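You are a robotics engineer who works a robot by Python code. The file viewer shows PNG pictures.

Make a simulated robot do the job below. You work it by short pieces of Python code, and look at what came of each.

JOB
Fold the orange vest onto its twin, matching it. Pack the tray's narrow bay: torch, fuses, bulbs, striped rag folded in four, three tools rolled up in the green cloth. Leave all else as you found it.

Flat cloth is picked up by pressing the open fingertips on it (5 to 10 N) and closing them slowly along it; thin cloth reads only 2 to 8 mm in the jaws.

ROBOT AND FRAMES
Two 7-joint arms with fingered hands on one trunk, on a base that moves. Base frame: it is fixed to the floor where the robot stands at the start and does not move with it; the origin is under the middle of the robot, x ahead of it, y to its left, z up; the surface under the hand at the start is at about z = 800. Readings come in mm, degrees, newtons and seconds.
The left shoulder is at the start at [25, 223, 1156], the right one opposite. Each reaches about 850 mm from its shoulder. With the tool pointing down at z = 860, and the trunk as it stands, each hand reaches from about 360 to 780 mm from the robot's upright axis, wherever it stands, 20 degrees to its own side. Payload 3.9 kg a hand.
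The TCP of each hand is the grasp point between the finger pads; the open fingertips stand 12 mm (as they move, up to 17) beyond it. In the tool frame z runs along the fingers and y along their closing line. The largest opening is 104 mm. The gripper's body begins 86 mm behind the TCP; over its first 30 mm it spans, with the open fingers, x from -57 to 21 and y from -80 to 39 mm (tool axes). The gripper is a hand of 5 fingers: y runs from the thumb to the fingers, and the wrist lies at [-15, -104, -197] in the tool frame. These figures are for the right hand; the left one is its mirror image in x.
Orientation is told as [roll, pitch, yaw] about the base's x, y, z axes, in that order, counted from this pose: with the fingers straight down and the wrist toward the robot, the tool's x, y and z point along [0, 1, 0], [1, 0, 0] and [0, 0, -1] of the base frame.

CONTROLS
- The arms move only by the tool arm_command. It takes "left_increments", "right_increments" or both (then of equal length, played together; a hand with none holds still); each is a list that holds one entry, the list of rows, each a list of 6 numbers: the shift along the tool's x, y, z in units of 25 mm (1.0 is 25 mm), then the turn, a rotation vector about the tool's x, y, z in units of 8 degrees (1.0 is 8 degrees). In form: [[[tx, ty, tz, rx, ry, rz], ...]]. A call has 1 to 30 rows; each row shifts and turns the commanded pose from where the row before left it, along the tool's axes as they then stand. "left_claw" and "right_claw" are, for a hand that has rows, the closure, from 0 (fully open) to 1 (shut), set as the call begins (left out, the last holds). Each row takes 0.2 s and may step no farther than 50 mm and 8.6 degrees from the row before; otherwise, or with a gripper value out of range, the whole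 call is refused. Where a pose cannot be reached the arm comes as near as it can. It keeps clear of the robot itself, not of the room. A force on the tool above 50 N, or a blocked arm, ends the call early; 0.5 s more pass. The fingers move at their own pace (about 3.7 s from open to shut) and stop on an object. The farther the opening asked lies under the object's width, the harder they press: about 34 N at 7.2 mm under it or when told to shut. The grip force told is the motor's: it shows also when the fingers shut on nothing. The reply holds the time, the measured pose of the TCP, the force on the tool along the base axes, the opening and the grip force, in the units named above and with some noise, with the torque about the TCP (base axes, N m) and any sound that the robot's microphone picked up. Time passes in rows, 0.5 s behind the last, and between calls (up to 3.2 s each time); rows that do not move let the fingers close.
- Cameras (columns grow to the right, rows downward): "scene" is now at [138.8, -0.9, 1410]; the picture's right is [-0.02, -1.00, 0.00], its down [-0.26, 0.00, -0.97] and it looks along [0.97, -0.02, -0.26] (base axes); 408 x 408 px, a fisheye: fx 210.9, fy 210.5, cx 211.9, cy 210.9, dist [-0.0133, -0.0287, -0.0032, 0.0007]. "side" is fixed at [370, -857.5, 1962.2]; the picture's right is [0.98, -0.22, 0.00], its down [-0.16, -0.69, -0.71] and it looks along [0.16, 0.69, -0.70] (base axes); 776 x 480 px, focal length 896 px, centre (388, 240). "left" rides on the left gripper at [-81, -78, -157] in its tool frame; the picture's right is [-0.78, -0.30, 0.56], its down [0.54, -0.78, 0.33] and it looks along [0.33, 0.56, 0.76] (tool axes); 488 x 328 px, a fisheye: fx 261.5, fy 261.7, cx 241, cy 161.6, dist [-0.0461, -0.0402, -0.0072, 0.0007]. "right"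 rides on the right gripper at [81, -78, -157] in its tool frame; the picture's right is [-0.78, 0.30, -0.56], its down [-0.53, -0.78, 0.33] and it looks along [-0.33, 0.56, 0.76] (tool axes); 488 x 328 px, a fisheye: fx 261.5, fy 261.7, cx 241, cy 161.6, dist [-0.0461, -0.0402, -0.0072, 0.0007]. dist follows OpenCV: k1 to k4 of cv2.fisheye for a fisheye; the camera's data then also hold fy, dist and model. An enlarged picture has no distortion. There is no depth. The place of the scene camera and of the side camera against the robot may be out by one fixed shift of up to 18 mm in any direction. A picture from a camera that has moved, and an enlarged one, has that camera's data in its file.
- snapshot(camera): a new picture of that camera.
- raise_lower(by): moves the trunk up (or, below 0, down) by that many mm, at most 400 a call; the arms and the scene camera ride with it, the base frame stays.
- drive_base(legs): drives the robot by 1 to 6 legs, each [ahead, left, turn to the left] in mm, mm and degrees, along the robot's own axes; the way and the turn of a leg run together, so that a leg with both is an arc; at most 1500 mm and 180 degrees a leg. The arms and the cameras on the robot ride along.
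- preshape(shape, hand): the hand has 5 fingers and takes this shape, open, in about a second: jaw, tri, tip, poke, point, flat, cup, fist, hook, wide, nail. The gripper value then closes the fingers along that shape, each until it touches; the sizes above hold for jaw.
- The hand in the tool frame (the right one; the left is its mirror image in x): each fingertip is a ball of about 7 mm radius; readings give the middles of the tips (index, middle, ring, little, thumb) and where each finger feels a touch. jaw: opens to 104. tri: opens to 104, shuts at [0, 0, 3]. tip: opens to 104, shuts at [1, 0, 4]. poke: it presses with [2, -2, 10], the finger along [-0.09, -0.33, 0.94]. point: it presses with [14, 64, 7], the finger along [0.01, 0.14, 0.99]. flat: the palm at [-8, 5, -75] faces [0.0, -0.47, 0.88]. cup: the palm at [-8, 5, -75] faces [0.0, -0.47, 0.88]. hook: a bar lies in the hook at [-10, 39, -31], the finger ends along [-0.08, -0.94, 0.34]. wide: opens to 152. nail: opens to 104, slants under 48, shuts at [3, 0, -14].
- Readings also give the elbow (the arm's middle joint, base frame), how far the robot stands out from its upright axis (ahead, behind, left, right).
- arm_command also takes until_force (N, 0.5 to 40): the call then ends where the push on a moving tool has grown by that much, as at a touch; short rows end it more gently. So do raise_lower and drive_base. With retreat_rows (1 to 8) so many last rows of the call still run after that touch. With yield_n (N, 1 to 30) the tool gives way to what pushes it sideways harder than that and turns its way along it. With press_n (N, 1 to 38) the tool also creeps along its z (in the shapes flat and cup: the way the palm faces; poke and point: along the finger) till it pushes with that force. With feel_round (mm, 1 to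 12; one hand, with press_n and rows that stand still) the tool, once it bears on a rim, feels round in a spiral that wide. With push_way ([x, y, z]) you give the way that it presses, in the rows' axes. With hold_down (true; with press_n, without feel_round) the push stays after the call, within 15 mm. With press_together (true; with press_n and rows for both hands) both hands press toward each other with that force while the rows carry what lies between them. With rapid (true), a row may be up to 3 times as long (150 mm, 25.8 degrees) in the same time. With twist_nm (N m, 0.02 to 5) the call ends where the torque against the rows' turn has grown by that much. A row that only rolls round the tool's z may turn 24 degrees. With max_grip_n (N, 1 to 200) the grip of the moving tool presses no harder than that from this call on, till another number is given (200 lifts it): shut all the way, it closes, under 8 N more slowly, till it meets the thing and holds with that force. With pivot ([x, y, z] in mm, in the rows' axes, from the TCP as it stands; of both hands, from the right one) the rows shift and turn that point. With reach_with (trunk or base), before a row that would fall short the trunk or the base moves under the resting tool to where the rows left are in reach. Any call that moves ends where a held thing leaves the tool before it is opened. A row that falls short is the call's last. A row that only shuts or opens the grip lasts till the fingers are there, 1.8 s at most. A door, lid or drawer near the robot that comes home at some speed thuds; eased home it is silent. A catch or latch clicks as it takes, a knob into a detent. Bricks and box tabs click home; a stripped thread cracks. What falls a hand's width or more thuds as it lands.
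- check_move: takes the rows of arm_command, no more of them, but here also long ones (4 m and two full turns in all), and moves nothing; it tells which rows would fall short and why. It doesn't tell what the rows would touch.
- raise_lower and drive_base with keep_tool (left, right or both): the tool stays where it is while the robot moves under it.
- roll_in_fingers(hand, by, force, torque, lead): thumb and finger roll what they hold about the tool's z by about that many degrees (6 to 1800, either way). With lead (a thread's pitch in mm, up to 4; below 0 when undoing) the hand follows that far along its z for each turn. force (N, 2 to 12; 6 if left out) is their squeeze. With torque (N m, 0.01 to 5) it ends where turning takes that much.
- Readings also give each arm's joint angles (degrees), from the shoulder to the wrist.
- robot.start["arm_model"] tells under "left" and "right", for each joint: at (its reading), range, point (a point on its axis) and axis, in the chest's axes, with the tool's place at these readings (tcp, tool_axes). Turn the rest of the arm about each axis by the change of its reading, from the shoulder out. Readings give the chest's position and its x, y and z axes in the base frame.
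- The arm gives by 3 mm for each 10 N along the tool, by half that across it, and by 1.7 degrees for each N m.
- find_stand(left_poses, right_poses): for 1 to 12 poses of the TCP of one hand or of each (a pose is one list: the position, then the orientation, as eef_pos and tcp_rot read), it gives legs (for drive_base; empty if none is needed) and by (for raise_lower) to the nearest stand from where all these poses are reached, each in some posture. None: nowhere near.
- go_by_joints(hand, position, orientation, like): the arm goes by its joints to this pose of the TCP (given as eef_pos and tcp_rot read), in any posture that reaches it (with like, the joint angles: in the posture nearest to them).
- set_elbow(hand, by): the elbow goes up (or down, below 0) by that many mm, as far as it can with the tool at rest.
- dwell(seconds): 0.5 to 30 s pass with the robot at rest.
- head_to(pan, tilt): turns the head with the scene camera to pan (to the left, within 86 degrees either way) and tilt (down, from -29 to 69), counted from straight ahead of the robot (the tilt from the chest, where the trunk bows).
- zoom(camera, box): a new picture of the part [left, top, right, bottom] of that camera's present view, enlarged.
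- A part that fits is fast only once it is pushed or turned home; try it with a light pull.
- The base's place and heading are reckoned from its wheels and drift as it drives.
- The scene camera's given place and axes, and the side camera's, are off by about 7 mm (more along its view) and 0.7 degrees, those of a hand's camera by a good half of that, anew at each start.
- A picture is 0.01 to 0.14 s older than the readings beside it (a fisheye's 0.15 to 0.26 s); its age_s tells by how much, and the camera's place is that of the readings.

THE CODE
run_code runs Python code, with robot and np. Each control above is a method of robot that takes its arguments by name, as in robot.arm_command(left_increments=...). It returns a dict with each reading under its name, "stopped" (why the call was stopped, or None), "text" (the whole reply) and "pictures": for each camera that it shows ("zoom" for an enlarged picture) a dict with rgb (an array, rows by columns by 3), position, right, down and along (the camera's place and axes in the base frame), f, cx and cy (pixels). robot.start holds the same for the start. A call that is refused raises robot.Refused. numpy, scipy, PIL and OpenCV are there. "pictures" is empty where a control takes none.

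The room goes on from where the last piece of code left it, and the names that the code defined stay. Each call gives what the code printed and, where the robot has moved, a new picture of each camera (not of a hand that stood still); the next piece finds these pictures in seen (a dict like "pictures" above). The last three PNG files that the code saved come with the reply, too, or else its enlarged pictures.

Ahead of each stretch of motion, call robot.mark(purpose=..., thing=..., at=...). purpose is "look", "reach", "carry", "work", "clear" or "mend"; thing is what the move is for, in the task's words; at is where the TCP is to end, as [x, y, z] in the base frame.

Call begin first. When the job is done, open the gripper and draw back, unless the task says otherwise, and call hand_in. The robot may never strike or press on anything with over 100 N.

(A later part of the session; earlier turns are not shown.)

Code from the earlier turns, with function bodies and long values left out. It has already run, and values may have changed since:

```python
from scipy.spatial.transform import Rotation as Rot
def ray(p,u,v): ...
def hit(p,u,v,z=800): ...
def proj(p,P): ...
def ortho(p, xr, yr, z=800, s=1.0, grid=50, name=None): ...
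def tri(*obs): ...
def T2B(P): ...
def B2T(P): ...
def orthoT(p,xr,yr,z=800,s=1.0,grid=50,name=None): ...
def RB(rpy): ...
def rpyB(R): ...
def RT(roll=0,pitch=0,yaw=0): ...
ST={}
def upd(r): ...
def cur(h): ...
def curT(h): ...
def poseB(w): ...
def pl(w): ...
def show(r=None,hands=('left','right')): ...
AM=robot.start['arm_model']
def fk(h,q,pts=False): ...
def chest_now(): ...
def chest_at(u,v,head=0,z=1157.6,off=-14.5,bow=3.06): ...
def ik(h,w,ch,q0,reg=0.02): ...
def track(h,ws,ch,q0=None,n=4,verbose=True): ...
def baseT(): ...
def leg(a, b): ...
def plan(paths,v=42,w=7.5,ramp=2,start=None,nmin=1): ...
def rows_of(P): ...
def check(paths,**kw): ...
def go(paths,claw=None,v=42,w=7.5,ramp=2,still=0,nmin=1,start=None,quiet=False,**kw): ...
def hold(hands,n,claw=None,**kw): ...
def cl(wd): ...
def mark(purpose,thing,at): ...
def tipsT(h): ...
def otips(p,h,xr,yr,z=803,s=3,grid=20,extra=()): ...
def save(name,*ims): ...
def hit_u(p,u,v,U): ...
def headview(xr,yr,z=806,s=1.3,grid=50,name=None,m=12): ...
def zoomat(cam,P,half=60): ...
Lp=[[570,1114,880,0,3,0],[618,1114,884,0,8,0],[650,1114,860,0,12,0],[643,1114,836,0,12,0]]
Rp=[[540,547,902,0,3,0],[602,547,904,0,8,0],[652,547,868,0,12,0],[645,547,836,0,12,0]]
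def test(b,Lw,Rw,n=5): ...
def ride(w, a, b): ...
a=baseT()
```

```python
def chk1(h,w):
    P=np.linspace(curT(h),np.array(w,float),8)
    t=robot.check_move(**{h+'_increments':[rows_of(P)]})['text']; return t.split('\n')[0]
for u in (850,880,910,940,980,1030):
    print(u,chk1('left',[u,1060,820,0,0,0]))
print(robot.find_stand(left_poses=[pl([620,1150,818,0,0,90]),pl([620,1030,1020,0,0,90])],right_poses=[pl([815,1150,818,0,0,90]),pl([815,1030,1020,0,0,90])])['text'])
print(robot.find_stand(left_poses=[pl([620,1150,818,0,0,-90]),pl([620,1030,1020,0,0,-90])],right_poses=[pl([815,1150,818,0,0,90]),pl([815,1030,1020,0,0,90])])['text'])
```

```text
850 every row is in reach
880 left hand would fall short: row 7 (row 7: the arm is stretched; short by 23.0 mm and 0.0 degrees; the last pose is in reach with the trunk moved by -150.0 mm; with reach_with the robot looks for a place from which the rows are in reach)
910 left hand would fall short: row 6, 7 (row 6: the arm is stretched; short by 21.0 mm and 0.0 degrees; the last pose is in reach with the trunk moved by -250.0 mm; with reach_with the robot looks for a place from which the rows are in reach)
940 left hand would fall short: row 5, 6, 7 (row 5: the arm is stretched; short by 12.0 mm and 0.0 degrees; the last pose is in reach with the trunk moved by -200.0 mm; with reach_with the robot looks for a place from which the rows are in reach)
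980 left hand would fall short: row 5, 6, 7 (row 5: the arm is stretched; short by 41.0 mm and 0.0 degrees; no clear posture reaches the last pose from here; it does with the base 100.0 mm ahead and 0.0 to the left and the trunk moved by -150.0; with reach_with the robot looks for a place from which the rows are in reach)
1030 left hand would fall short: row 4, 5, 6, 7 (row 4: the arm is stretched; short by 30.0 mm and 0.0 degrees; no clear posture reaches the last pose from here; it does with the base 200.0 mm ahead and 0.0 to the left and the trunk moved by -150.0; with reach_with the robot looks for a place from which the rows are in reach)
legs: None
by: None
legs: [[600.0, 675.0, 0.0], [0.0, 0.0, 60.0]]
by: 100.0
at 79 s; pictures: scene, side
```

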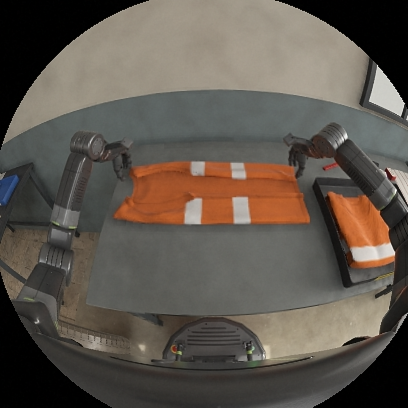

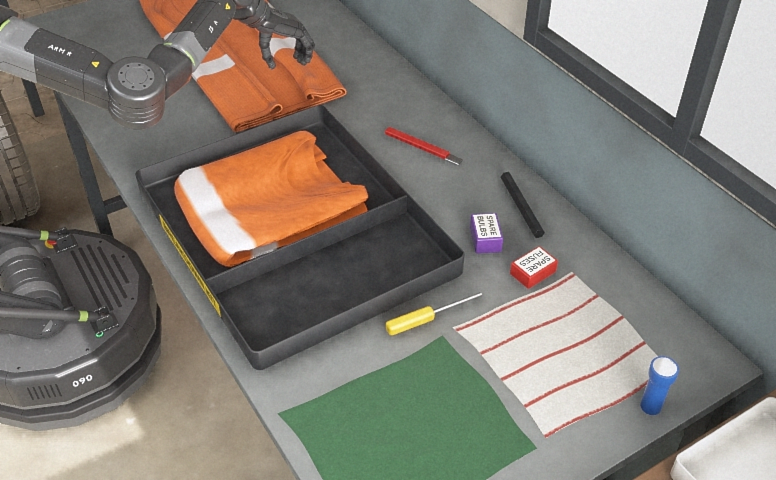

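```python
import time, itertools
# faster forward kinematics for searches
def _rod(a,t):
    K=np.array([[0,-a[2],a[1]],[a[2],0,-a[0]],[-a[1],a[0],0]]); return np.eye(3)+np.sin(t)*K+(1-np.cos(t))*K@K
MM={h:dict(ax=[np.array(a)/np.linalg.norm(a) for a in AM[h]['axis']],pt=np.array(AM[h]['point']),at=np.array(AM[h]['at']),tcp=np.array(AM[h]['tcp']),R=np.array(AM[h]['tool_axes']).T,rg=np.array(AM[h]['range'])) for h in AM}
def fkj(h,q):
    m=MM[h]; R=np.eye(3); t=np.zeros(3); P=[];A=[]
    for i in range(7):
        P.append(R@m['pt'][i]+t); A.append(R@m['ax'][i])
        Ri=_rod(m['ax'][i],np.radians(q[i]-m['at'][i])); t=R@(m['pt'][i]-Ri@m['pt'][i])+t; R=R@Ri
    pos=R@m['tcp']+t; P=np.array(P);A=np.array(A)
    J=np.vstack([np.cross(A,pos-P).T,300*A.T])*np.pi/180
    return pos,R@m['R'],J,P
def ikf(h,w,ch,q0,it=40):
    p,R=poseB(w); pc=ch[1].T@(p-ch[0]); Rc=ch[1].T@R; rg=MM[h]['rg']; lo,hi=rg[:,0]+4,rg[:,1]-4; lo=lo.copy(); lo[3]=15
    q=np.clip(np.array(q0,float),lo,hi)
    for k in range(it):
        a,b,J,P=fkj(h,q); e=np.r_[pc-a,300*Rot.from_matrix(Rc@b.T).as_rotvec()]
        if np.linalg.norm(e)<0.5: break
        free=np.ones(7,bool)
        for _ in range(3):
            Jf=J*free; dq=Jf.T@np.linalg.solve(Jf@Jf.T+0.3*np.eye(6),e)
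            blk=((q<=lo+1e-6)&(dq<0))|((q>=hi-1e-6)&(dq>0))
            if not (blk&free).any(): break
            free&=~blk
        dq*=min(1,20/max(np.abs(dq).max(),1e-9)); q=np.clip(q+dq,lo,hi)
    return q,np.linalg.norm(e)
def worst(h,ws,b,q0=None):
    ch=chest_at(*b); q=np.array(ST[h+'_joint angles'] if q0 is None else q0,float); W=0
    for w in ws:
        q,e=ikf(h,w,ch,q); W=max(W,e)
        if W>60: break
    return W
def arch(u,yaw,v0=1150,v1=520,h=210,d=130,shift=370,roll=0):
    return [[u,v0,900,0,0,yaw],[u,v0,818,0,0,yaw],[u,v0-d,818+h,0,0,yaw],[u,v1+shift+d,818+h,0,0,yaw],[u,v1+shift,840,0,0,yaw]]
t0=time.time(); res=[]
for du in (0,-200):
  for opt in ('Lfar','Lnear'):
    for yw in (90,65):
      for b in itertools.product([60,130,200],[830,890],[-15,0,15,30,45]):
        uL,uR=(815+du,620+du) if opt=='Lfar' else (620+du,815+du)
        e=worst('left',arch(uL,-yw),b)
        if e<25: e=max(e,worst('right',arch(uR,yw),b))
        if e<25: res.append((du,opt,yw,b,round(e)))
print(time.time()-t0)
for x in res: print(x)
```

```text
10.037035465240479
(0, 'Lfar', 90, (200, 890, 0), 7)
(0, 'Lfar', 65, (130, 890, 0), 25)
(0, 'Lfar', 65, (200, 830, 0), 23)
(0, 'Lfar', 65, (200, 890, 0), 0)
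(0, 'Lfar', 65, (200, 890, 15), 16)
(0, 'Lnear', 90, (200, 830, 30), 18)
(0, 'Lnear', 90, (200, 830, 45), 10)
(0, 'Lnear', 90, (200, 890, 30), 0)
(0, 'Lnear', 65, (130, 890, 30), 7)
(0, 'Lnear', 65, (200, 830, 30), 0)
(0, 'Lnear', 65, (200, 830, 45), 0)
(0, 'Lnear', 65, (200, 890, 15), 8)
(0, 'Lnear', 65, (200, 890, 30), 0)
(0, 'Lnear', 65, (200, 890, 45), 0)
(-200, 'Lfar', 90, (60, 830, 0), 17)
(-200, 'Lfar', 90, (60, 830, 15), 18)
(-200, 'Lfar', 90, (60, 890, 0), 0)
(-200, 'Lfar', 90, (60, 890, 15), 5)
(-200, 'Lfar', 90, (130, 830, 0), 10)
(-200, 'Lfar', 90, (130, 830, 15), 0)
(-200, 'Lfar', 90, (130, 830, 30), 12)
(-200, 'Lfar', 90, (130, 890, 0), 0)
(-200, 'Lfar', 90, (130, 890, 15), 0)
(-200, 'Lfar', 90, (200, 830, 0), 18)
(-200, 'Lfar', 90, (200, 830, 15), 0)
(-200, 'Lfar', 90, (200, 890, 0), 0)
(-200, 'Lfar', 65, (60, 830, 0), 14)
(-200, 'Lfar', 65, (60, 830, 15), 0)
(-200, 'Lfar', 65, (60, 890, 0), 0)
(-200, 'Lfar', 65, (60, 890, 15), 0)
(-200, 'Lfar', 65, (60, 890, 30), 24)
(-200, 'Lfar', 65, (130, 830, 0), 17)
(-200, 'Lfar', 65, (130, 830, 15), 0)
(-200, 'Lfar', 65, (130, 890, 0), 0)
(-200, 'Lfar', 65, (130, 890, 15), 12)
(-200, 'Lfar', 65, (200, 830, 15), 19)
(-200, 'Lfar', 65, (200, 890, 0), 15)
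(-200, 'Lnear', 90, (60, 830, 30), 0)
(-200, 'Lnear', 90, (60, 830, 45), 0)
(-200, 'Lnear', 90, (60, 890, 15), 0)
(-200, 'Lnear', 90, (60, 890, 30), 0)
(-200, 'Lnear', 90, (60, 890, 45), 0)
(-200, 'Lnear', 90, (130, 830, 15), 0)
(-200, 'Lnear', 90, (130, 830, 30), 0)
(-200, 'Lnear', 90, (130, 830, 45), 0)
(-200, 'Lnear', 90, (130, 890, 0), 13)
(-200, 'Lnear', 90, (130, 890, 15), 0)
(-200, 'Lnear', 90, (130, 890, 30), 0)
(-200, 'Lnear', 90, (130, 890, 45), 0)
(-200, 'Lnear', 90, (200, 830, 15), 0)
(-200, 'Lnear', 90, (200, 830, 30), 0)
(-200, 'Lnear', 90, (200, 830, 45), 0)
(-200, 'Lnear', 90, (200, 890, 15), 0)
(-200, 'Lnear', 90, (200, 890, 30), 0)
(-200, 'Lnear', 90, (200, 890, 45), 0)
(-200, 'Lnear', 65, (60, 830, 15), 4)
(-200, 'Lnear', 65, (60, 830, 30), 0)
(-200, 'Lnear', 65, (60, 830, 45), 0)
(-200, 'Lnear', 65, (60, 890, 15), 0)
(-200, 'Lnear', 65, (60, 890, 30), 0)
(-200, 'Lnear', 65, (60, 890, 45), 0)
(-200, 'Lnear', 65, (130, 830, 15), 0)
(-200, 'Lnear', 65, (130, 830, 30), 0)
(-200, 'Lnear', 65, (130, 830, 45), 0)
(-200, 'Lnear', 65, (130, 890, 0), 7)
(-200, 'Lnear', 65, (130, 890, 15), 0)
(-200, 'Lnear', 65, (130, 890, 30), 0)
(-200, 'Lnear', 65, (130, 890, 45), 0)
(-200, 'Lnear', 65, (200, 830, 15), 8)
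(-200, 'Lnear', 65, (200, 830, 30), 0)
(-200, 'Lnear', 65, (200, 830, 45), 0)
(-200, 'Lnear', 65, (200, 890, 15), 16)
(-200, 'Lnear', 65, (200, 890, 30), 0)
(-200, 'Lnear', 65, (200, 890, 45), 9)
at 79 s; pictures: none, as the robot has not moved
```

```python
uN,uF=450,645
def pick(u,yaw,d=150,h=200): return [[u,1130,900,0,0,yaw],[u,1150,818,0,0,yaw],[u,1150-d,818+h,0,0,yaw]]
def place(u,yaw,d=170,h=200): return [[u,525+d,818+h,0,0,yaw],[u,525,840,0,0,yaw]]
print('pick')
for b in itertools.product([60,115],[830,880],[0,10,20]):
    print(b,[ (round(worst('left',pick(uF,-y),b)),round(worst('right',pick(uN,y),b))) for y in (90,75,60)])
print('place')
for b in itertools.product([60,115],[450,520,590,660],[-30,-15,0,10]):
    print(b,[ (round(worst('left',place(uF,-y),b)),round(worst('right',place(uN,y),b))) for y in (90,75,60)],
      'carry',round(worst('left',[[uF,540,900,0,0,-100],[uF,540,830,0,0,-100],[uF,640,1100,0,-20,-100]],b)),[round(worst('right',[[uN,540,900,0,0,y],[uN,540,830,0,0,y],[uN,640,1100,0,-20,y]],b)) for y in (-70,-45,0)])
```

```text
pick
(60, 830, 0) [(0, 23), (0, 17), (0, 18)]
(60, 830, 10) [(26, 0), (5, 0), (0, 0)]
(60, 830, 20) [(56, 0), (36, 0), (14, 0)]
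(60, 880, 0) [(0, 0), (0, 0), (0, 0)]
(60, 880, 10) [(15, 0), (0, 0), (0, 0)]
(60, 880, 20) [(45, 0), (25, 0), (3, 0)]
(115, 830, 0) [(0, 13), (0, 10), (0, 15)]
(115, 830, 10) [(0, 0), (0, 0), (0, 0)]
(115, 830, 20) [(15, 0), (0, 0), (0, 0)]
(115, 880, 0) [(0, 0), (0, 0), (0, 0)]
(115, 880, 10) [(0, 0), (0, 0), (0, 0)]
(115, 880, 20) [(4, 0), (0, 0), (0, 0)]
place
(60, 450, -30) [(0, 122), (0, 125), (0, 120)] carry 0 [114, 83, 97]
(60, 450, -15) [(0, 31), (0, 24), (0, 25)] carry 0 [178, 136, 41]
(60, 450, 0) [(0, 0), (0, 0), (0, 0)] carry 0 [126, 82, 0]
(60, 450, 10) [(0, 0), (0, 0), (0, 0)] carry 27 [93, 48, 0]
(60, 520, -30) [(0, 56), (0, 39), (0, 37)] carry 0 [61, 134, 29]
(60, 520, -15) [(0, 0), (0, 0), (0, 0)] carry 0 [124, 80, 0]
(60, 520, 0) [(0, 0), (0, 0), (0, 0)] carry 0 [76, 30, 0]
(60, 520, 10) [(5, 0), (0, 0), (0, 0)] carry 19 [44, 0, 0]
(60, 590, -30) [(0, 0), (0, 0), (0, 0)] carry 0 [120, 75, 0]
(60, 590, -15) [(0, 0), (0, 0), (0, 0)] carry 0 [72, 25, 0]
(60, 590, 0) [(0, 0), (0, 0), (0, 0)] carry 1 [26, 0, 0]
(60, 590, 10) [(18, 0), (0, 0), (0, 0)] carry 31 [17, 0, 0]
(60, 660, -30) [(0, 0), (0, 0), (0, 0)] carry 0 [68, 19, 0]
(60, 660, -15) [(0, 0), (0, 0), (0, 0)] carry 0 [22, 0, 0]
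(60, 660, 0) [(8, 0), (0, 0), (0, 0)] carry 19 [0, 0, 0]
(60, 660, 10) [(43, 0), (24, 0), (10, 0)] carry 52 [7, 0, 9]
(115, 450, -30) [(0, 109), (0, 104), (0, 100)] carry 0 [107, 77, 89]
(115, 450, -15) [(0, 19), (0, 15), (0, 19)] carry 0 [174, 137, 63]
(115, 450, 0) [(0, 0), (0, 0), (0, 0)] carry 0 [127, 88, 1]
(115, 450, 10) [(0, 0), (0, 0), (0, 0)] carry 0 [95, 57, 0]
(115, 520, -30) [(0, 30), (0, 22), (0, 22)] carry 0 [163, 127, 65]
(115, 520, -15) [(0, 0), (0, 0), (0, 0)] carry 0 [119, 80, 0]
(115, 520, 0) [(0, 0), (0, 0), (0, 0)] carry 0 [75, 36, 0]
(115, 520, 10) [(0, 0), (0, 0), (0, 0)] carry 0 [52, 9, 0]
(115, 590, -30) [(0, 0), (0, 0), (0, 0)] carry 0 [109, 69, 0]
(115, 590, -15) [(0, 0), (0, 0), (0, 0)] carry 0 [67, 26, 0]
(115, 590, 0) [(0, 0), (0, 0), (0, 0)] carry 0 [28, 0, 0]
(115, 590, 10) [(0, 0), (0, 0), (0, 0)] carry 0 [53, 0, 18]
(115, 660, -30) [(0, 0), (0, 0), (0, 0)] carry 0 [56, 13, 0]
(115, 660, -15) [(0, 0), (0, 0), (0, 0)] carry 0 [16, 0, 0]
(115, 660, 0) [(0, 0), (0, 0), (0, 0)] carry 0 [19, 0, 19]
(115, 660, 10) [(6, 0), (0, 0), (0, 0)] carry 14 [42, 0, 51]
at 79 s; pictures: none, as the robot has not moved
```

```python
mark('reach','orange vest, to draw it nearer',[678,610,820])
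r=go({'left':[[675,1060,865,0,2,0],[662,1035,830,0,3,0]],'right':[[690,595,865,0,2,0],[678,610,830,0,3,0]]},claw={'left':cl(98),'right':cl(98)},v=16,nmin=9,quiet=True)
r=hold(['left','right'],6,press_n=5)
mark('work','draw the orange vest nearer',[528,610,820])
L0,R0_=curT('left'),curT('right')
r=go({'left':[L0+[-150,0,0,0,0,0]],'right':[R0_+[-150,0,0,0,0,0]]},v=16,press_n=5)
a,_=headview((330,850),(450,1220),name='o1.png')
```

```text
L [ 661.1 1034.7  819.7    0.1    3.     0. ] F [0.  0.1 3.2] w 95.2 g 0.0 q [35, 23, -26, 97, 20, -85, 26]
R [677.3 609.1 820.3   0.    2.8   0.2] F [-0.3  0.2  2.9] w 95.2 g 0.0 q [59, 44, -65, 93, 41, -68, 49]
t 83.6 base [115.5 829.4] 0.1 chest [ 100.3  829.8 1158.2] trunk [-273.0, 118.0]
L [ 510.8 1034.4  819.5    0.     2.8   -0.1] F [ 1.7 -0.8  3.4] w 89.9 g 0.0 q [14, 32, -22, 129, 18, -93, 35]
R [526.9 609.3 820.1   0.    2.8   0.2] F [1.8 0.3 3.8] w 92.0 g 0.1 q [46, 59, -64, 126, 32, -75, 66]
t 86.5 base [115.5 829.4] 0.1 chest [  99.3  829.6 1158.1] trunk [-273.0, 118.0]
at 87 s; pictures: scene, right, left, side, o1.png
```

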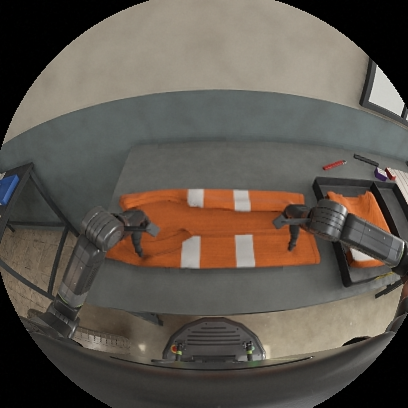

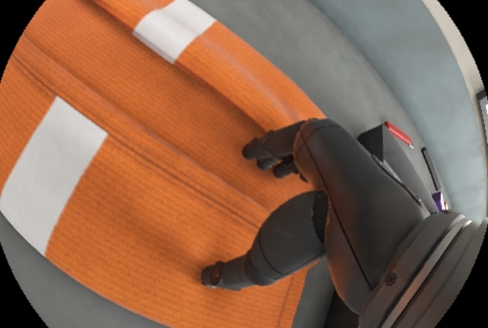

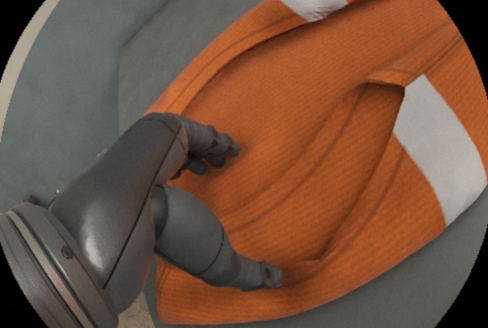

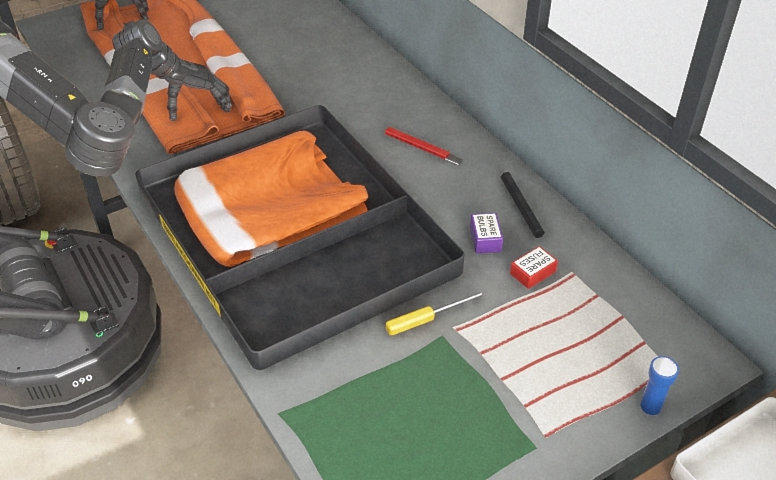

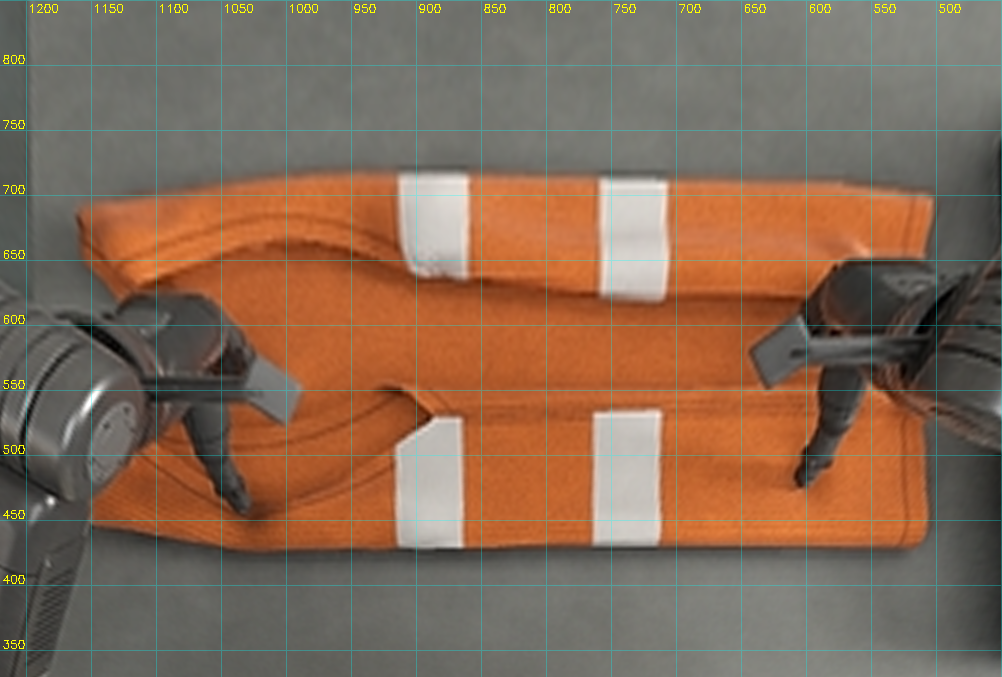

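```python
Lp=[[520,1040,875,0,0,-8],[620,1120,900,0,-4,-55],[655,1150,845,0,-8,-80]]
Rp=[[528,640,880,0,0,8],[500,950,905,0,3,55],[467,1148,845,0,6,80]]
ch=chest_now()
track('left',[curT('left')]+Lp+[[655,1150,820,0,-8,-80],[655,1020,1000,0,0,-80]],ch)
track('right',[curT('right')]+Rp+[[467,1150,820,0,6,80],[467,1020,1000,0,0,80]],ch)
check({'left':Lp+[[655,1150,820,0,-8,-80],[655,1020,1000,0,0,-80]],'right':Rp+[[467,1150,820,0,6,80],[467,1020,1000,0,0,80]]})
```

```text
l [ 510.8 1034.4  819.5    0.     2.8   -0.1] err 0 0 [ 13  32 -22 129  18 -93  35] elbow [ 206. 1219.  883.] wrist [ 416. 1050. 1022.]
l [ 520. 1040.  875.    0.    0.   -8.] err 0 0 [ 19  35 -18 132  28 -95  29] elbow [ 231. 1235.  902.] wrist [ 419. 1069. 1072.]
l [ 620. 1120.  900.    0.   -4.  -55.] err 0 0 [ 37  40 -11  92  73 -87 -38] elbow [ 294. 1261.  959.] wrist [ 565. 1225. 1089.]
l [ 655. 1150.  845.    0.   -8.  -80.] err 0 0 [ 50  34 -16  56  81 -96 -80] elbow [ 351. 1232.  985.] wrist [ 647. 1281. 1026.]
l [ 655. 1150.  820.    0.   -8.  -80.] err 0 0 [ 49  33 -16  53  80 -94 -84] elbow [ 350. 1227.  979.] wrist [ 647. 1281. 1001.]
l [ 655. 1020. 1000.    0.    0.  -80.] err 0 0 [  64   26  -23   76   76 -105  -48] elbow [ 407. 1187. 1029.] wrist [ 652. 1125. 1197.]
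r [526.9 609.3 820.1   0.    2.8   0.2] err 0 0 [ 46  59 -64 126  32 -75  66] elbow [ 274.  335. 1028.] wrist [ 432.  594. 1022.]
r [528. 640. 880.   0.   0.   8.] err 0 0 [ 53  57 -62 131  38 -79  60] elbow [ 294.  340. 1040.] wrist [ 427.  610. 1077.]
r [500. 950. 905.   0.   3.  55.] err 0 0 [ 68   9 -73 105  50 -79  33] elbow [ 438.  574. 1024.] wrist [ 458.  864. 1107.]
r [ 467. 1148.  845.    0.    6.   80.] err 18 2 [ 75 -20 -90  66  68 -56   8] elbow [ 424.  737. 1062.] wrist [ 464. 1038. 1049.]
r [ 467. 1150.  820.    0.    6.   80.] err 20 3 [ 71 -20 -90  64  65 -55   6] elbow [ 417.  738. 1043.] wrist [ 463. 1037. 1024.]
r [ 467. 1020. 1000.    0.    0.   80.] err 0 0 [ 85   1 -75  96  75 -70  14] elbow [ 464.  622. 1118.] wrist [ 464.  914. 1197.]
23 rows; right hand would fall short: row 16 (row 16: joint 2 at its end (1 is at the shoulder); short by 15.0 mm and 1.0 degrees; the last pose is in reach with the trunk moved by -50.0 mm; with reach_with the robot looks for a place from which the rows are in reach)
left fingertips at the last pose, as now bent (base frame): [[318.0, 1127.0, 994.0], [335.0, 1132.0, 994.0], [350.0, 1140.0, 997.0], [362.0, 1149.0, 1015.0], [272.0, 1222.0, 995.0]]
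right fingertips at the last pose, as now bent (base frame): [[105.0, 1171.0, 993.0], [122.0, 1173.0, 993.0], [139.0, 1176.0, 996.0], [154.0, 1177.0, 1015.0], [126.0, 1065.0, 994.0]]
at 89 s; pictures: scene, side
```

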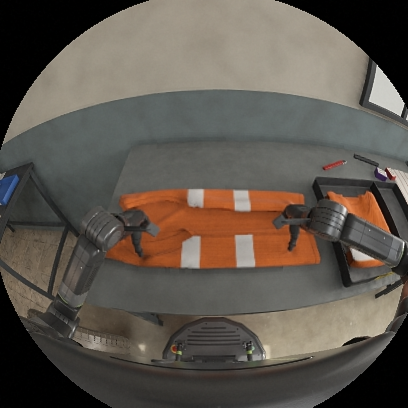

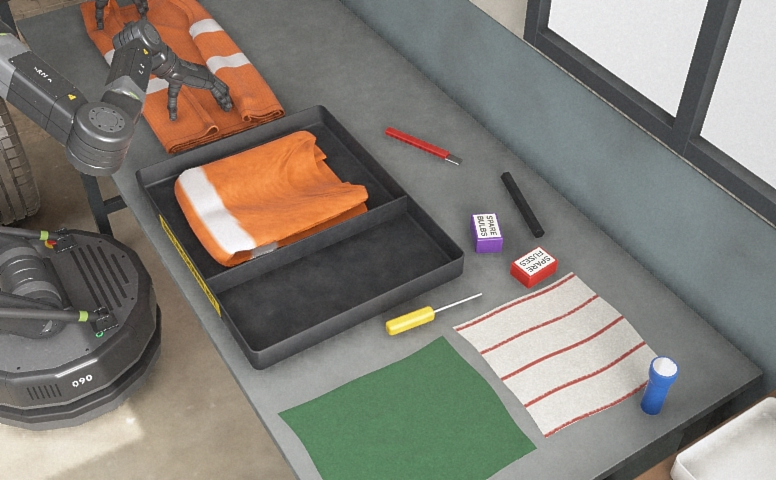

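```python
mark('reach','orange vest, both shoulders',[467,1148,845])
r=go({'left':[[515,1037,865,0,0,-4],[590,1055,900,0,-3,-45]],'right':[[528,615,870,0,0,4],[530,800,905,0,2,35]]},claw={'left':cl(46),'right':cl(46)},quiet=True)
r=upd(robot.drive_base(legs=[leg(baseT(),[115,845,8])])); show(r)
Lp=[[640,1142,885,0,-7,-74],[655,1150,848,0,-8,-80]]
Rp=[[478,1110,890,0,6,72],[467,1150,848,0,8,80]]
check({'left':Lp+[[655,1150,820,0,-8,-80]],'right':Rp+[[467,1152,820,0,8,80]]})
```

```text
L [ 554.1 1134.7  897.4   -0.5   -2.8  -36.9] F [0.2 0.  0.1] w 44.4 g 0.1 q [32, 40, -16, 109, 63, -83, -14]
R [529.8 873.9 902.2   0.    2.3  42.8] F [0.1 0.2 0.1] w 45.8 g 0.0 q [63, 32, -67, 121, 46, -82, 44]
t 94.6 base [115.2 847.7] 7.9 chest [  99.5  845.2 1159. ] trunk [-274.0, 117.0]
10 rows; every row is in reach
left fingertips at the last pose, as now bent (base frame): [[265.0, 1269.0, 821.0], [280.0, 1277.0, 821.0], [295.0, 1284.0, 825.0], [309.0, 1291.0, 837.0], [242.0, 1325.0, 813.0]]
right fingertips at the last pose, as now bent (base frame): [[67.0, 1269.0, 813.0], [84.0, 1271.0, 813.0], [100.0, 1275.0, 815.0], [114.0, 1281.0, 828.0], [82.0, 1210.0, 822.0]]
at 95 s; pictures: scene, right, left, side
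```

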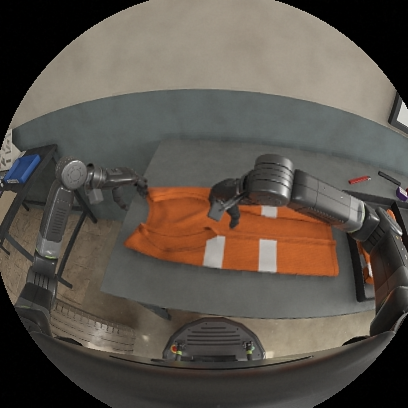

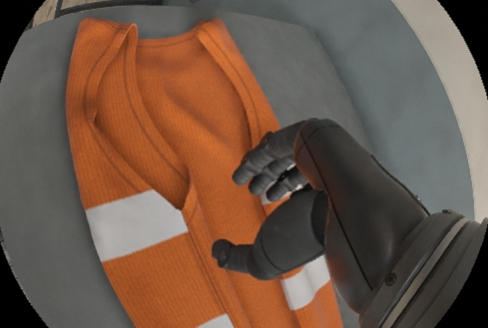

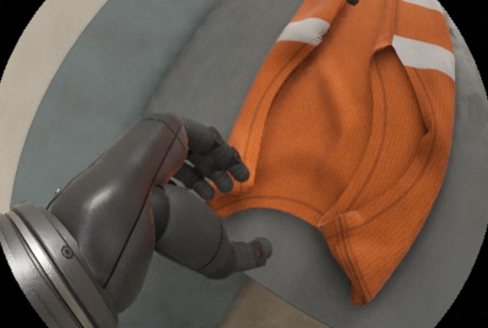

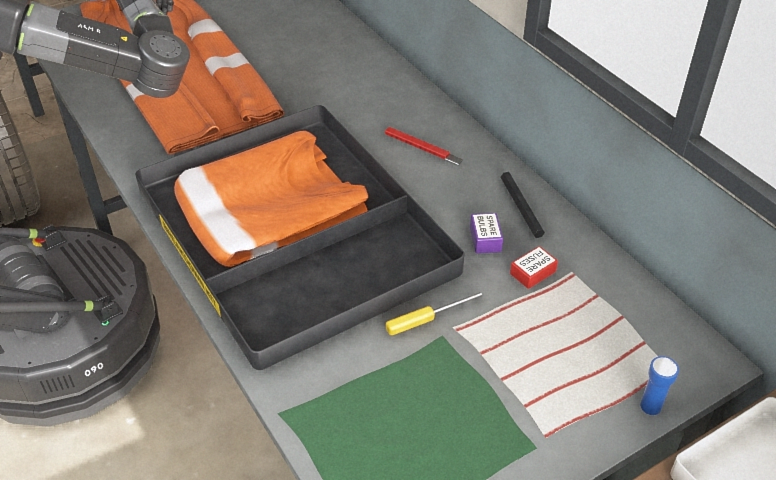

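```python
a,_=headview((400,730),(1020,1220),z=812,s=2.4,grid=20)
b=orthoT(seen['left'],(400,730),(1020,1220),z=812,s=2.4,grid=20)
zr=robot.zoom(camera='right',box=[50,0,260,130])['pictures']['zoom']
c=orthoT(zr,(400,730),(1020,1220),z=812,s=2.4,grid=20)
save('o1.png',a,b,c)
```

```text
at 95 s; pictures: o1.png
```

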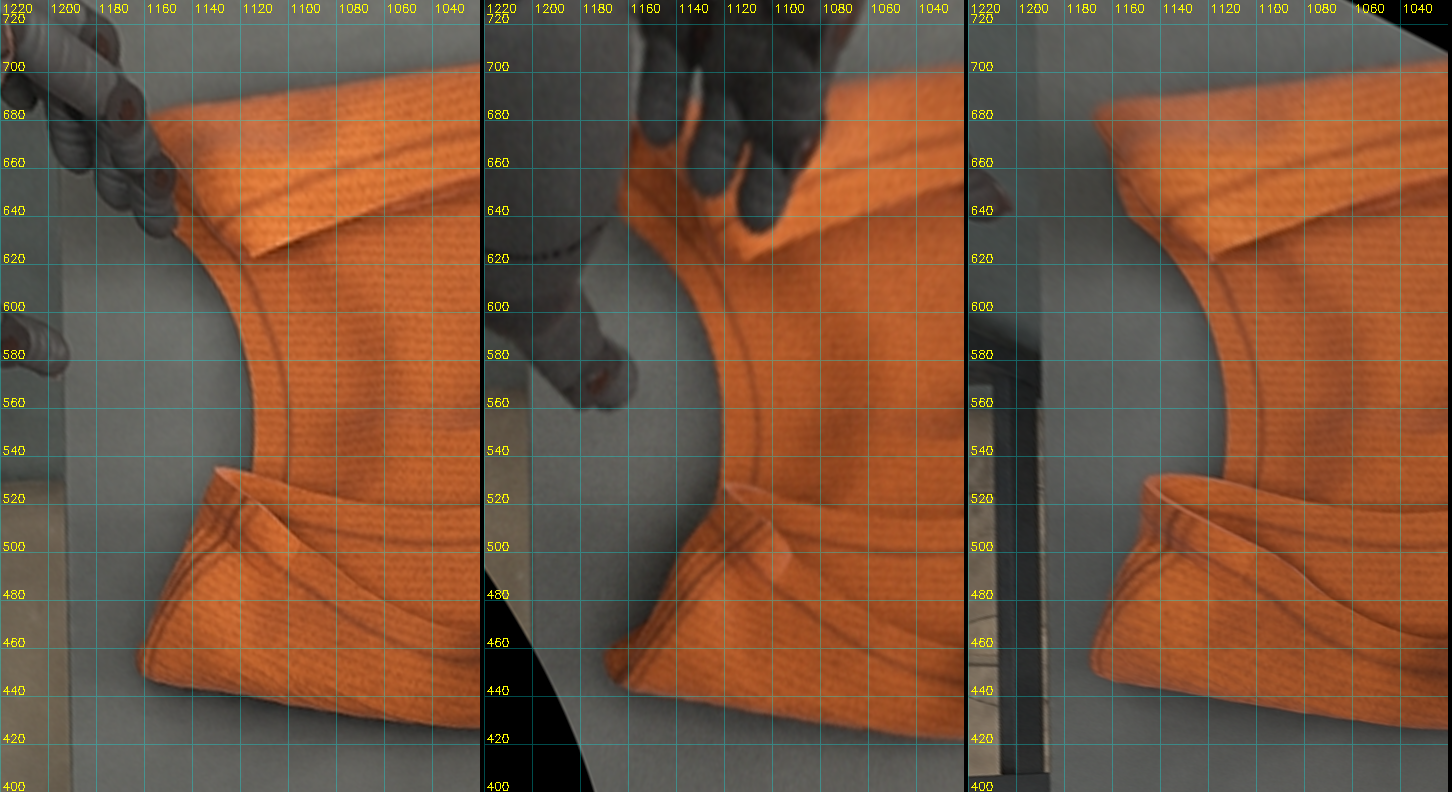

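```python
Lp=[[643,1140,880,0,-7,-74],[659,1143,832,0,-8,-80]]
Rp=[[476,1115,885,0,6,72],[465,1146,834,0,8,80]]
r=go({'left':Lp,'right':Rp},v=36)
L_=robot.snapshot(camera='left')['pictures']['left']; R_=robot.snapshot(camera='right')['pictures']['right']
save('o1.png',otips(L_,'left',(580,740),(1050,1210),z=812),otips(R_,'right',(390,550),(1050,1210),z=812))
```

```text
L [ 658.6 1143.1  832.     0.    -8.   -80.1] F [ 0.1 -0.3  0.5] w 44.4 g 0.0 q [59, 23, -27, 46, 80, -92, -84]
R [ 464.6 1146.2  834.1    0.1    8.    80.1] F [-0.  -0.4  0.2] w 45.8 g 0.1 q [74, -13, -88, 70, 64, -61, 12]
t 97.4 base [115.2 847.8] 7.9 chest [ 100.5  846.5 1158.7] trunk [-274.0, 117.0]
at 97 s; pictures: scene, right, left, side, o1.png
```

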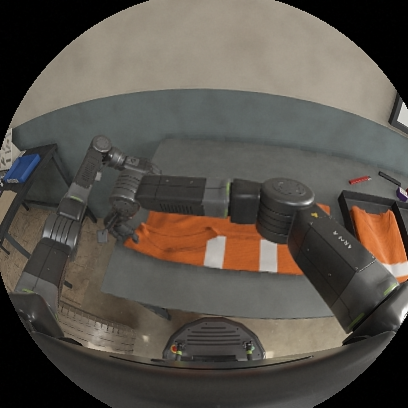

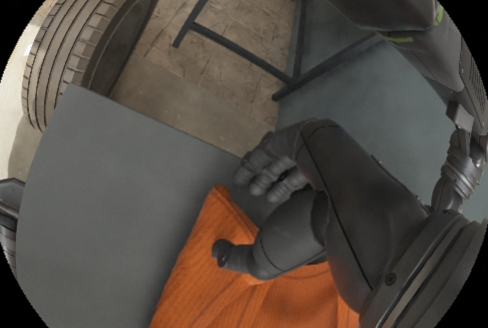

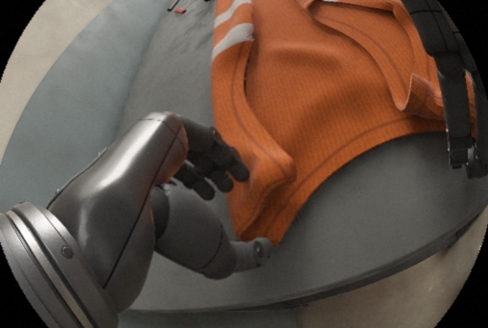

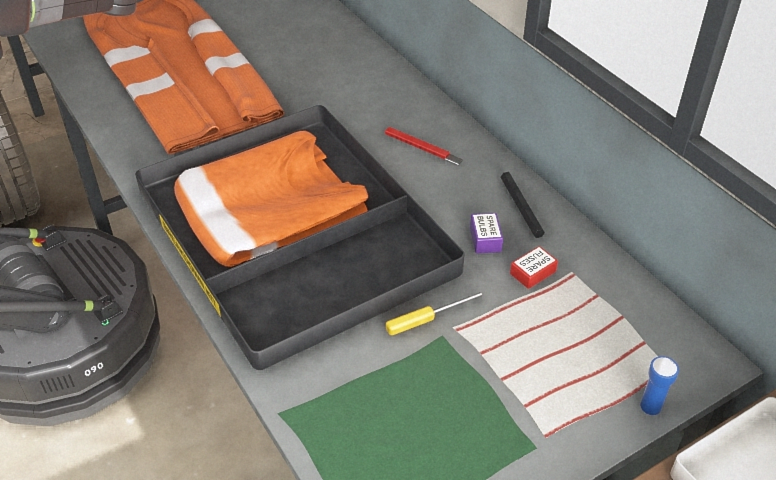

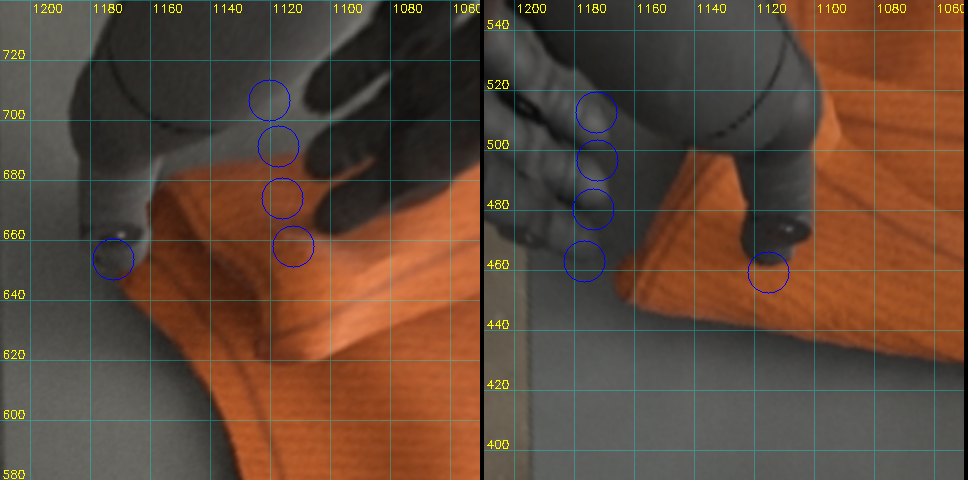

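```python
r=go({'left':[[659,1147,826,0,-8,-80]],'right':[[466,1146,828,0,8,80]]},v=8,ramp=0,still=6,press_n=7)
mark('work','pinch the shoulders of the orange vest',[466,1146,818])
r=hold(['left','right'],10,claw={'left':1,'right':1},press_n=7)
print(ST['left_fingertips'],ST['right_fingertips'])
mark('work','fold the neck half of the orange vest onto the hem half',[466,990,1010])
r=go({'left':[[659,1138,850,0,-6,-80],[659,1085,915,0,-3,-80]],'right':[[466,1137,850,0,5,80],[466,1085,915,0,2,80]]},v=22)
save('o1.png',zoomat('left',curT('left')[:3],80)['rgb'],zoomat('right',curT('right')[:3],80)['rgb'])
```

```text
L [ 659.6 1145.5  816.9    0.1   -8.3  -80.1] F [ 0.7 -0.3  6. ] w 44.4 g 0.2 q [59, 22, -27, 42, 80, -90, -87]
R [ 465.5 1144.8  816.4    0.1    8.    80. ] F [0.4 0.4 6. ] w 46.0 g 0.0 q [72, -13, -89, 68, 63, -60, 11]
t 99.1 base [115.2 847.9] 7.9 chest [  99.5  845.8 1158.9] trunk [-274.0, 117.0]
L [ 660.1 1144.5  818.6    0.2   -8.3  -80.2] F [ 0.7 -1.2  7.1] w 6.9 g 33.7 q [59, 22, -27, 42, 80, -90, -87]
R [ 465.7 1144.2  816.7    0.1    8.1   80. ] F [-0.6 -2.   7.5] w 0.0 g 34.0 q [72, -13, -89, 68, 63, -60, 11]
t 103.2 base [115.2 847.9] 7.9 chest [  99.1  845.  1158.7] trunk [-274.0, 117.0]
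[[-3.0, 14.7, 3.9], [9.9, 15.1, 2.9], [27.2, 8.0, -0.1], [41.6, 12.1, -11.5], [0.1, -1.2, 1.0]] [[6.0, 0.5, 3.8], [-9.9, -2.1, 3.6], [-27.9, -0.1, -0.8], [-41.5, 1.4, -11.5], [0.0, -18.7, 2.7]]
L [ 658.7 1085.2  910.7    0.    -2.9  -79.8] F [ 0.3 -0.3  0.4] w 6.7 g 33.9 q [62, 21, -29, 62, 77, -96, -65]
R [ 465.8 1084.3  911.9   -0.2    2.    79.7] F [-0.   0.2 -0.1] w 0.0 g 33.7 q [81, 2, -85, 93, 66, -62, 22]
t 105.2 base [115.2 847.9] 7.9 chest [ 100.8  845.5 1158.5] trunk [-274.0, 117.0]
at 105 s; pictures: scene, right, left, side, o1.png
```

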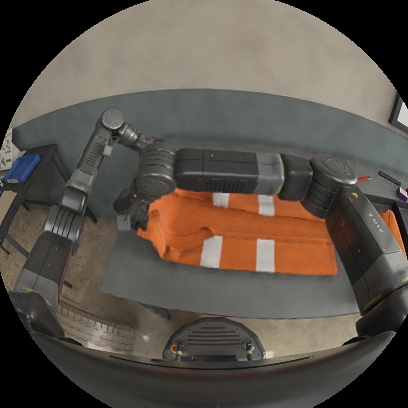

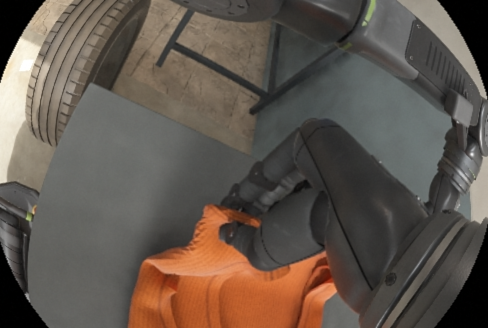

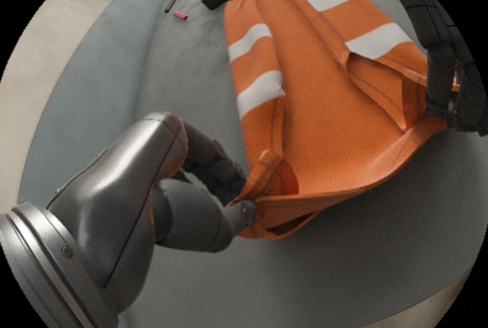

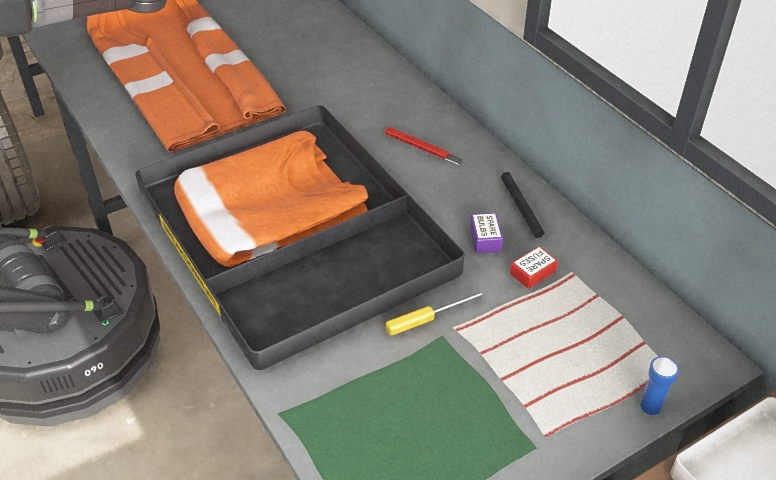

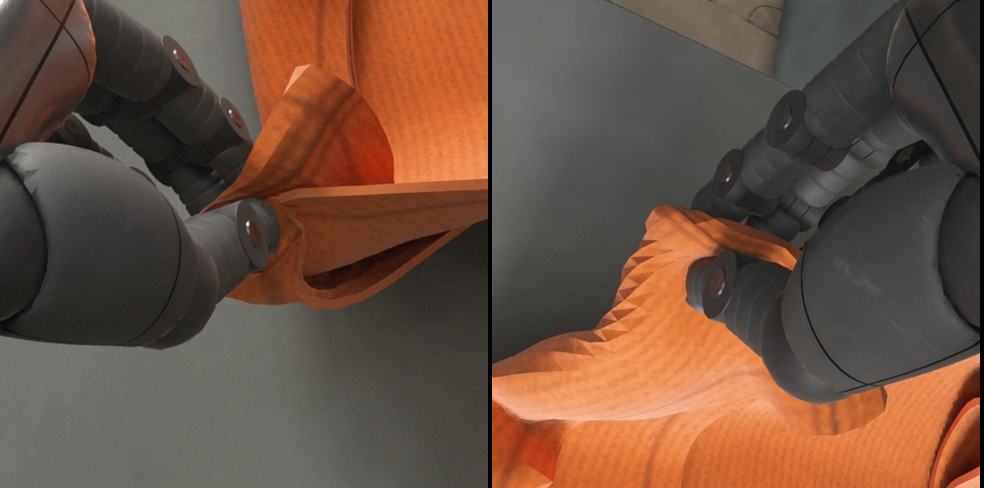

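```python
a,_=headview((380,760),(450,900),s=2,grid=20)
zs=robot.zoom(camera='side',box=[140,60,320,170])['pictures']['zoom']
b=orthoT(zs,(380,760),(450,700),z=810,s=2,grid=20); save('o1.png',a,b)
bA=tuple(baseT()); bB=(115,680,-15)
apL,apR=[659,850,1075,0,0,-80],[466,850,1075,0,0,80]
oL=track('left',[curT('left'),[659,960,1020,0,0,-80],apL],chest_now()); oR=track('right',[curT('right'),[466,960,1020,0,0,80],apR],chest_now())
track('left',[apL,[659,700,1000,0,5,-80],[659,540,850,0,10,-80],[665,540,830,0,10,-100]],chest_at(*bB),q0=oL[-1][0])
track('right',[apR,[466,700,1000,0,-5,80],[466,540,850,0,-10,80],[466,560,900,0,0,0],[466,540,830,0,10,-60],[466,640,1100,0,-20,-60]],chest_at(*bB),q0=oR[-1][0]);
```

```text
l [ 658.7 1085.2  910.7    0.    -2.9  -79.8] err 0 0 [ 62  21 -29  61  77 -96 -65] elbow [ 364. 1217. 1013.] wrist [ 653. 1200. 1102.]
l [ 659.  960. 1020.    0.    0.  -80.] err 0 0 [ 73   9 -34  66  73 -99 -45] elbow [ 411. 1155. 1063.] wrist [ 656. 1065. 1217.]
l [ 659.  850. 1075.    0.    0.  -80.] err 0 0 [ 82  -4 -36  58  71 -97 -37] elbow [ 433. 1082. 1111.] wrist [ 656.  955. 1272.]
r [ 465.8 1084.3  911.9   -0.2    2.    79.7] err 0 0 [ 81   2 -85  93  66 -62  21] elbow [ 488.  684. 1091.] wrist [ 463.  986. 1113.]
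r [ 466.  960. 1020.    0.    0.   80.] err 0 0 [ 89  23 -74 115  80 -70  20] elbow [ 492.  563. 1141.] wrist [ 463.  854. 1217.]
r [ 466.  850. 1075.    0.    0.   80.] err 0 0 [ 92  42 -65 123  96 -75  12] elbow [ 454.  463. 1160.] wrist [ 463.  744. 1272.]
l [ 659.  850. 1075.    0.    0.  -80.] err 0 0 [  63   41  -12   89   83 -112  -33] elbow [ 468. 1036. 1049.] wrist [ 656.  955. 1272.]
l [ 659.  700. 1000.    0.    5.  -80.] err 0 0 [  62   26  -27   89   68 -103  -25] elbow [ 486.  950. 1017.] wrist [ 659.  788. 1206.]
l [659. 540. 850.   0.  10. -80.] err 0 0 [ 59   6 -42  66  51 -83 -27] elbow [471. 833. 986.] wrist [ 662.  610. 1062.]
l [ 665.  540.  830.    0.   10. -100.] err 0 0 [ 62   3 -43  53  59 -84 -53] elbow [ 476.  814. 1003.] wrist [ 692.  605. 1042.]
r [ 466.  850. 1075.    0.    0.   80.] err 0 0 [ 98 -12 -73  85  91 -69   3] elbow [ 407.  459. 1187.] wrist [ 463.  744. 1272.]
r [ 466.  700. 1000.    0.   -5.   80.] err 0 0 [ 84  17 -74 109  89 -63  -5] elbow [ 365.  300. 1110.] wrist [ 460.  578. 1187.]
r [466. 540. 850.   0. -10.  80.] err 0 0 [ 62  44 -75 108  97 -53 -44] elbow [ 235.  196. 1031.] wrist [ 457.  402. 1026.]
r [466. 560. 900.   0.   0.   0.] err 0 0 [  55   24  -66  131   29 -104   65] elbow [287. 279. 973.] wrist [ 361.  545. 1097.]
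r [466. 540. 830.   0.  10. -60.] err 0 0 [  71   19  -90  113   50 -112  135] elbow [ 343.  298. 1039.] wrist [ 419.  592. 1042.]
r [ 466.  640. 1100.    0.  -20.  -60.] err 0 0 [ 137  -15 -103   99  101 -112  145] elbow [ 326.  501. 1369.] wrist [ 370.  776. 1250.]
at 105 s; pictures: o1.png
```

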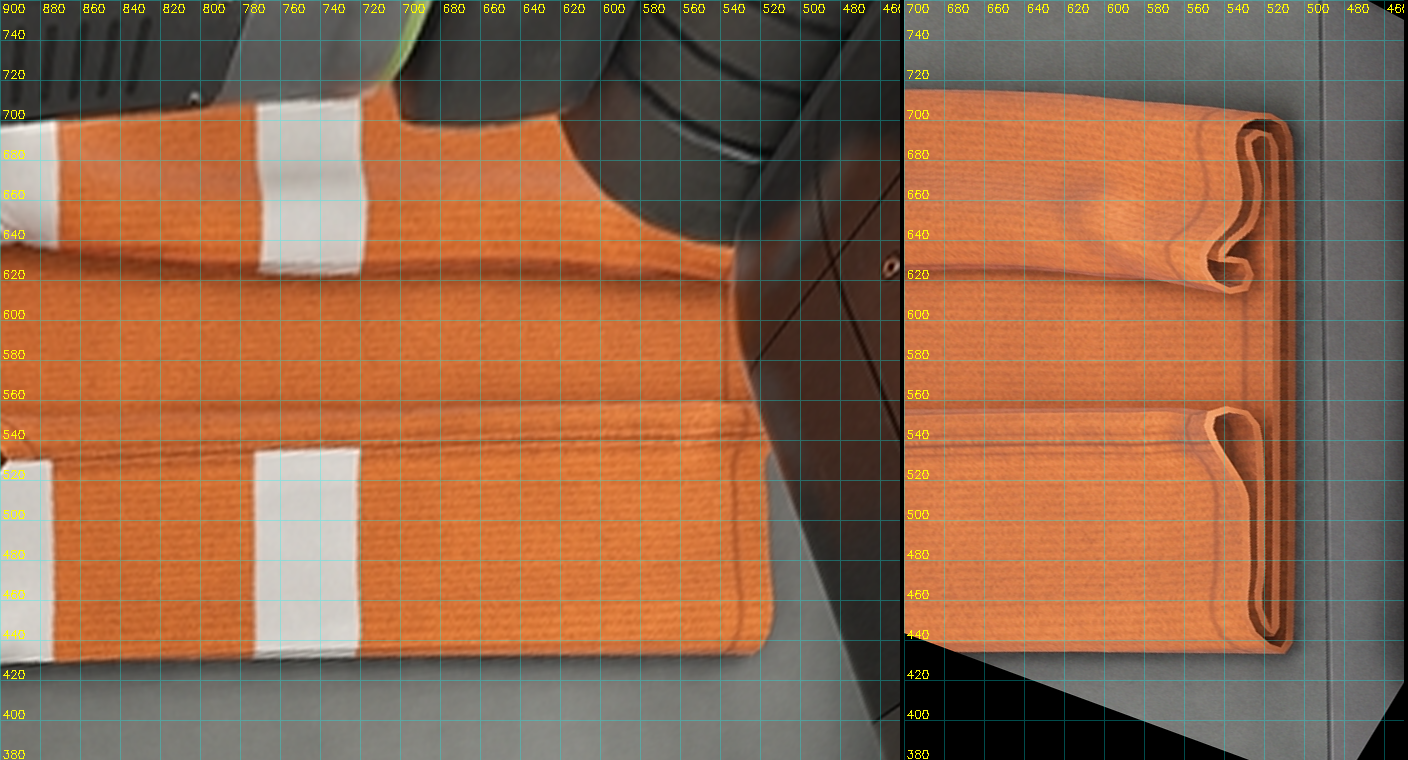

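```python
Lp=[[661,965,1015,0,0,-80],[663,850,1070,0,0,-80]]; Rp=[[467,965,1015,0,0,80],[468,850,1070,0,0,80]]
check({'left':Lp,'right':Rp},v=28)
r=go({'left':Lp,'right':Rp},v=28)
r=upd(robot.drive_base(legs=[leg(baseT(),[115,690,-13])],keep_tool='both')); show(r)
```

```text
13 rows; every row is in reach
left fingertips at the last pose, as now bent (base frame): [[364.0, 1001.0, 1066.0], [376.0, 1008.0, 1067.0], [388.0, 1022.0, 1070.0], [402.0, 1026.0, 1081.0], [359.0, 1016.0, 1069.0]]
right fingertips at the last pose, as now bent (base frame): [[168.0, 955.0, 1065.0], [185.0, 955.0, 1065.0], [203.0, 959.0, 1069.0], [216.0, 962.0, 1081.0], [177.0, 938.0, 1067.0]]
L [ 663.7  848.8 1069.9   -0.3    0.2  -79.9] F [-0.1 -0.5  0.4] w 5.1 g 34.5 q [85, -1, -46, 56, 80, -92, -37]
R [ 469.   849.2 1069.6    0.    -0.2   80. ] F [ 0.1  0.2 -0.4] w 0.0 g 34.4 q [91, 42, -64, 124, 95, -74, 11]
t 109.2 base [115.2 847.9] 7.9 chest [ 100.9  842.9 1159.2] trunk [-274.0, 117.0]
L [ 665.8  844.3 1069.3   -0.3    0.1  -80.3] F [ 0.  -0.2  0. ] w 5.1 g 34.1 q [69, 45, -28, 86, 90, -102, -33]
R [ 471.   846.2 1069.     0.     0.    79.6] F [ 0.2  0.2 -0.3] w 0.0 g 33.8 q [96, -8, -73, 89, 90, -69, 5]
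t 113.2 base [115.  684.6] -13.2 chest [ 101.9  691.1 1159.9] trunk [-275.0, 117.0]
at 113 s; pictures: scene, right, left, side
```

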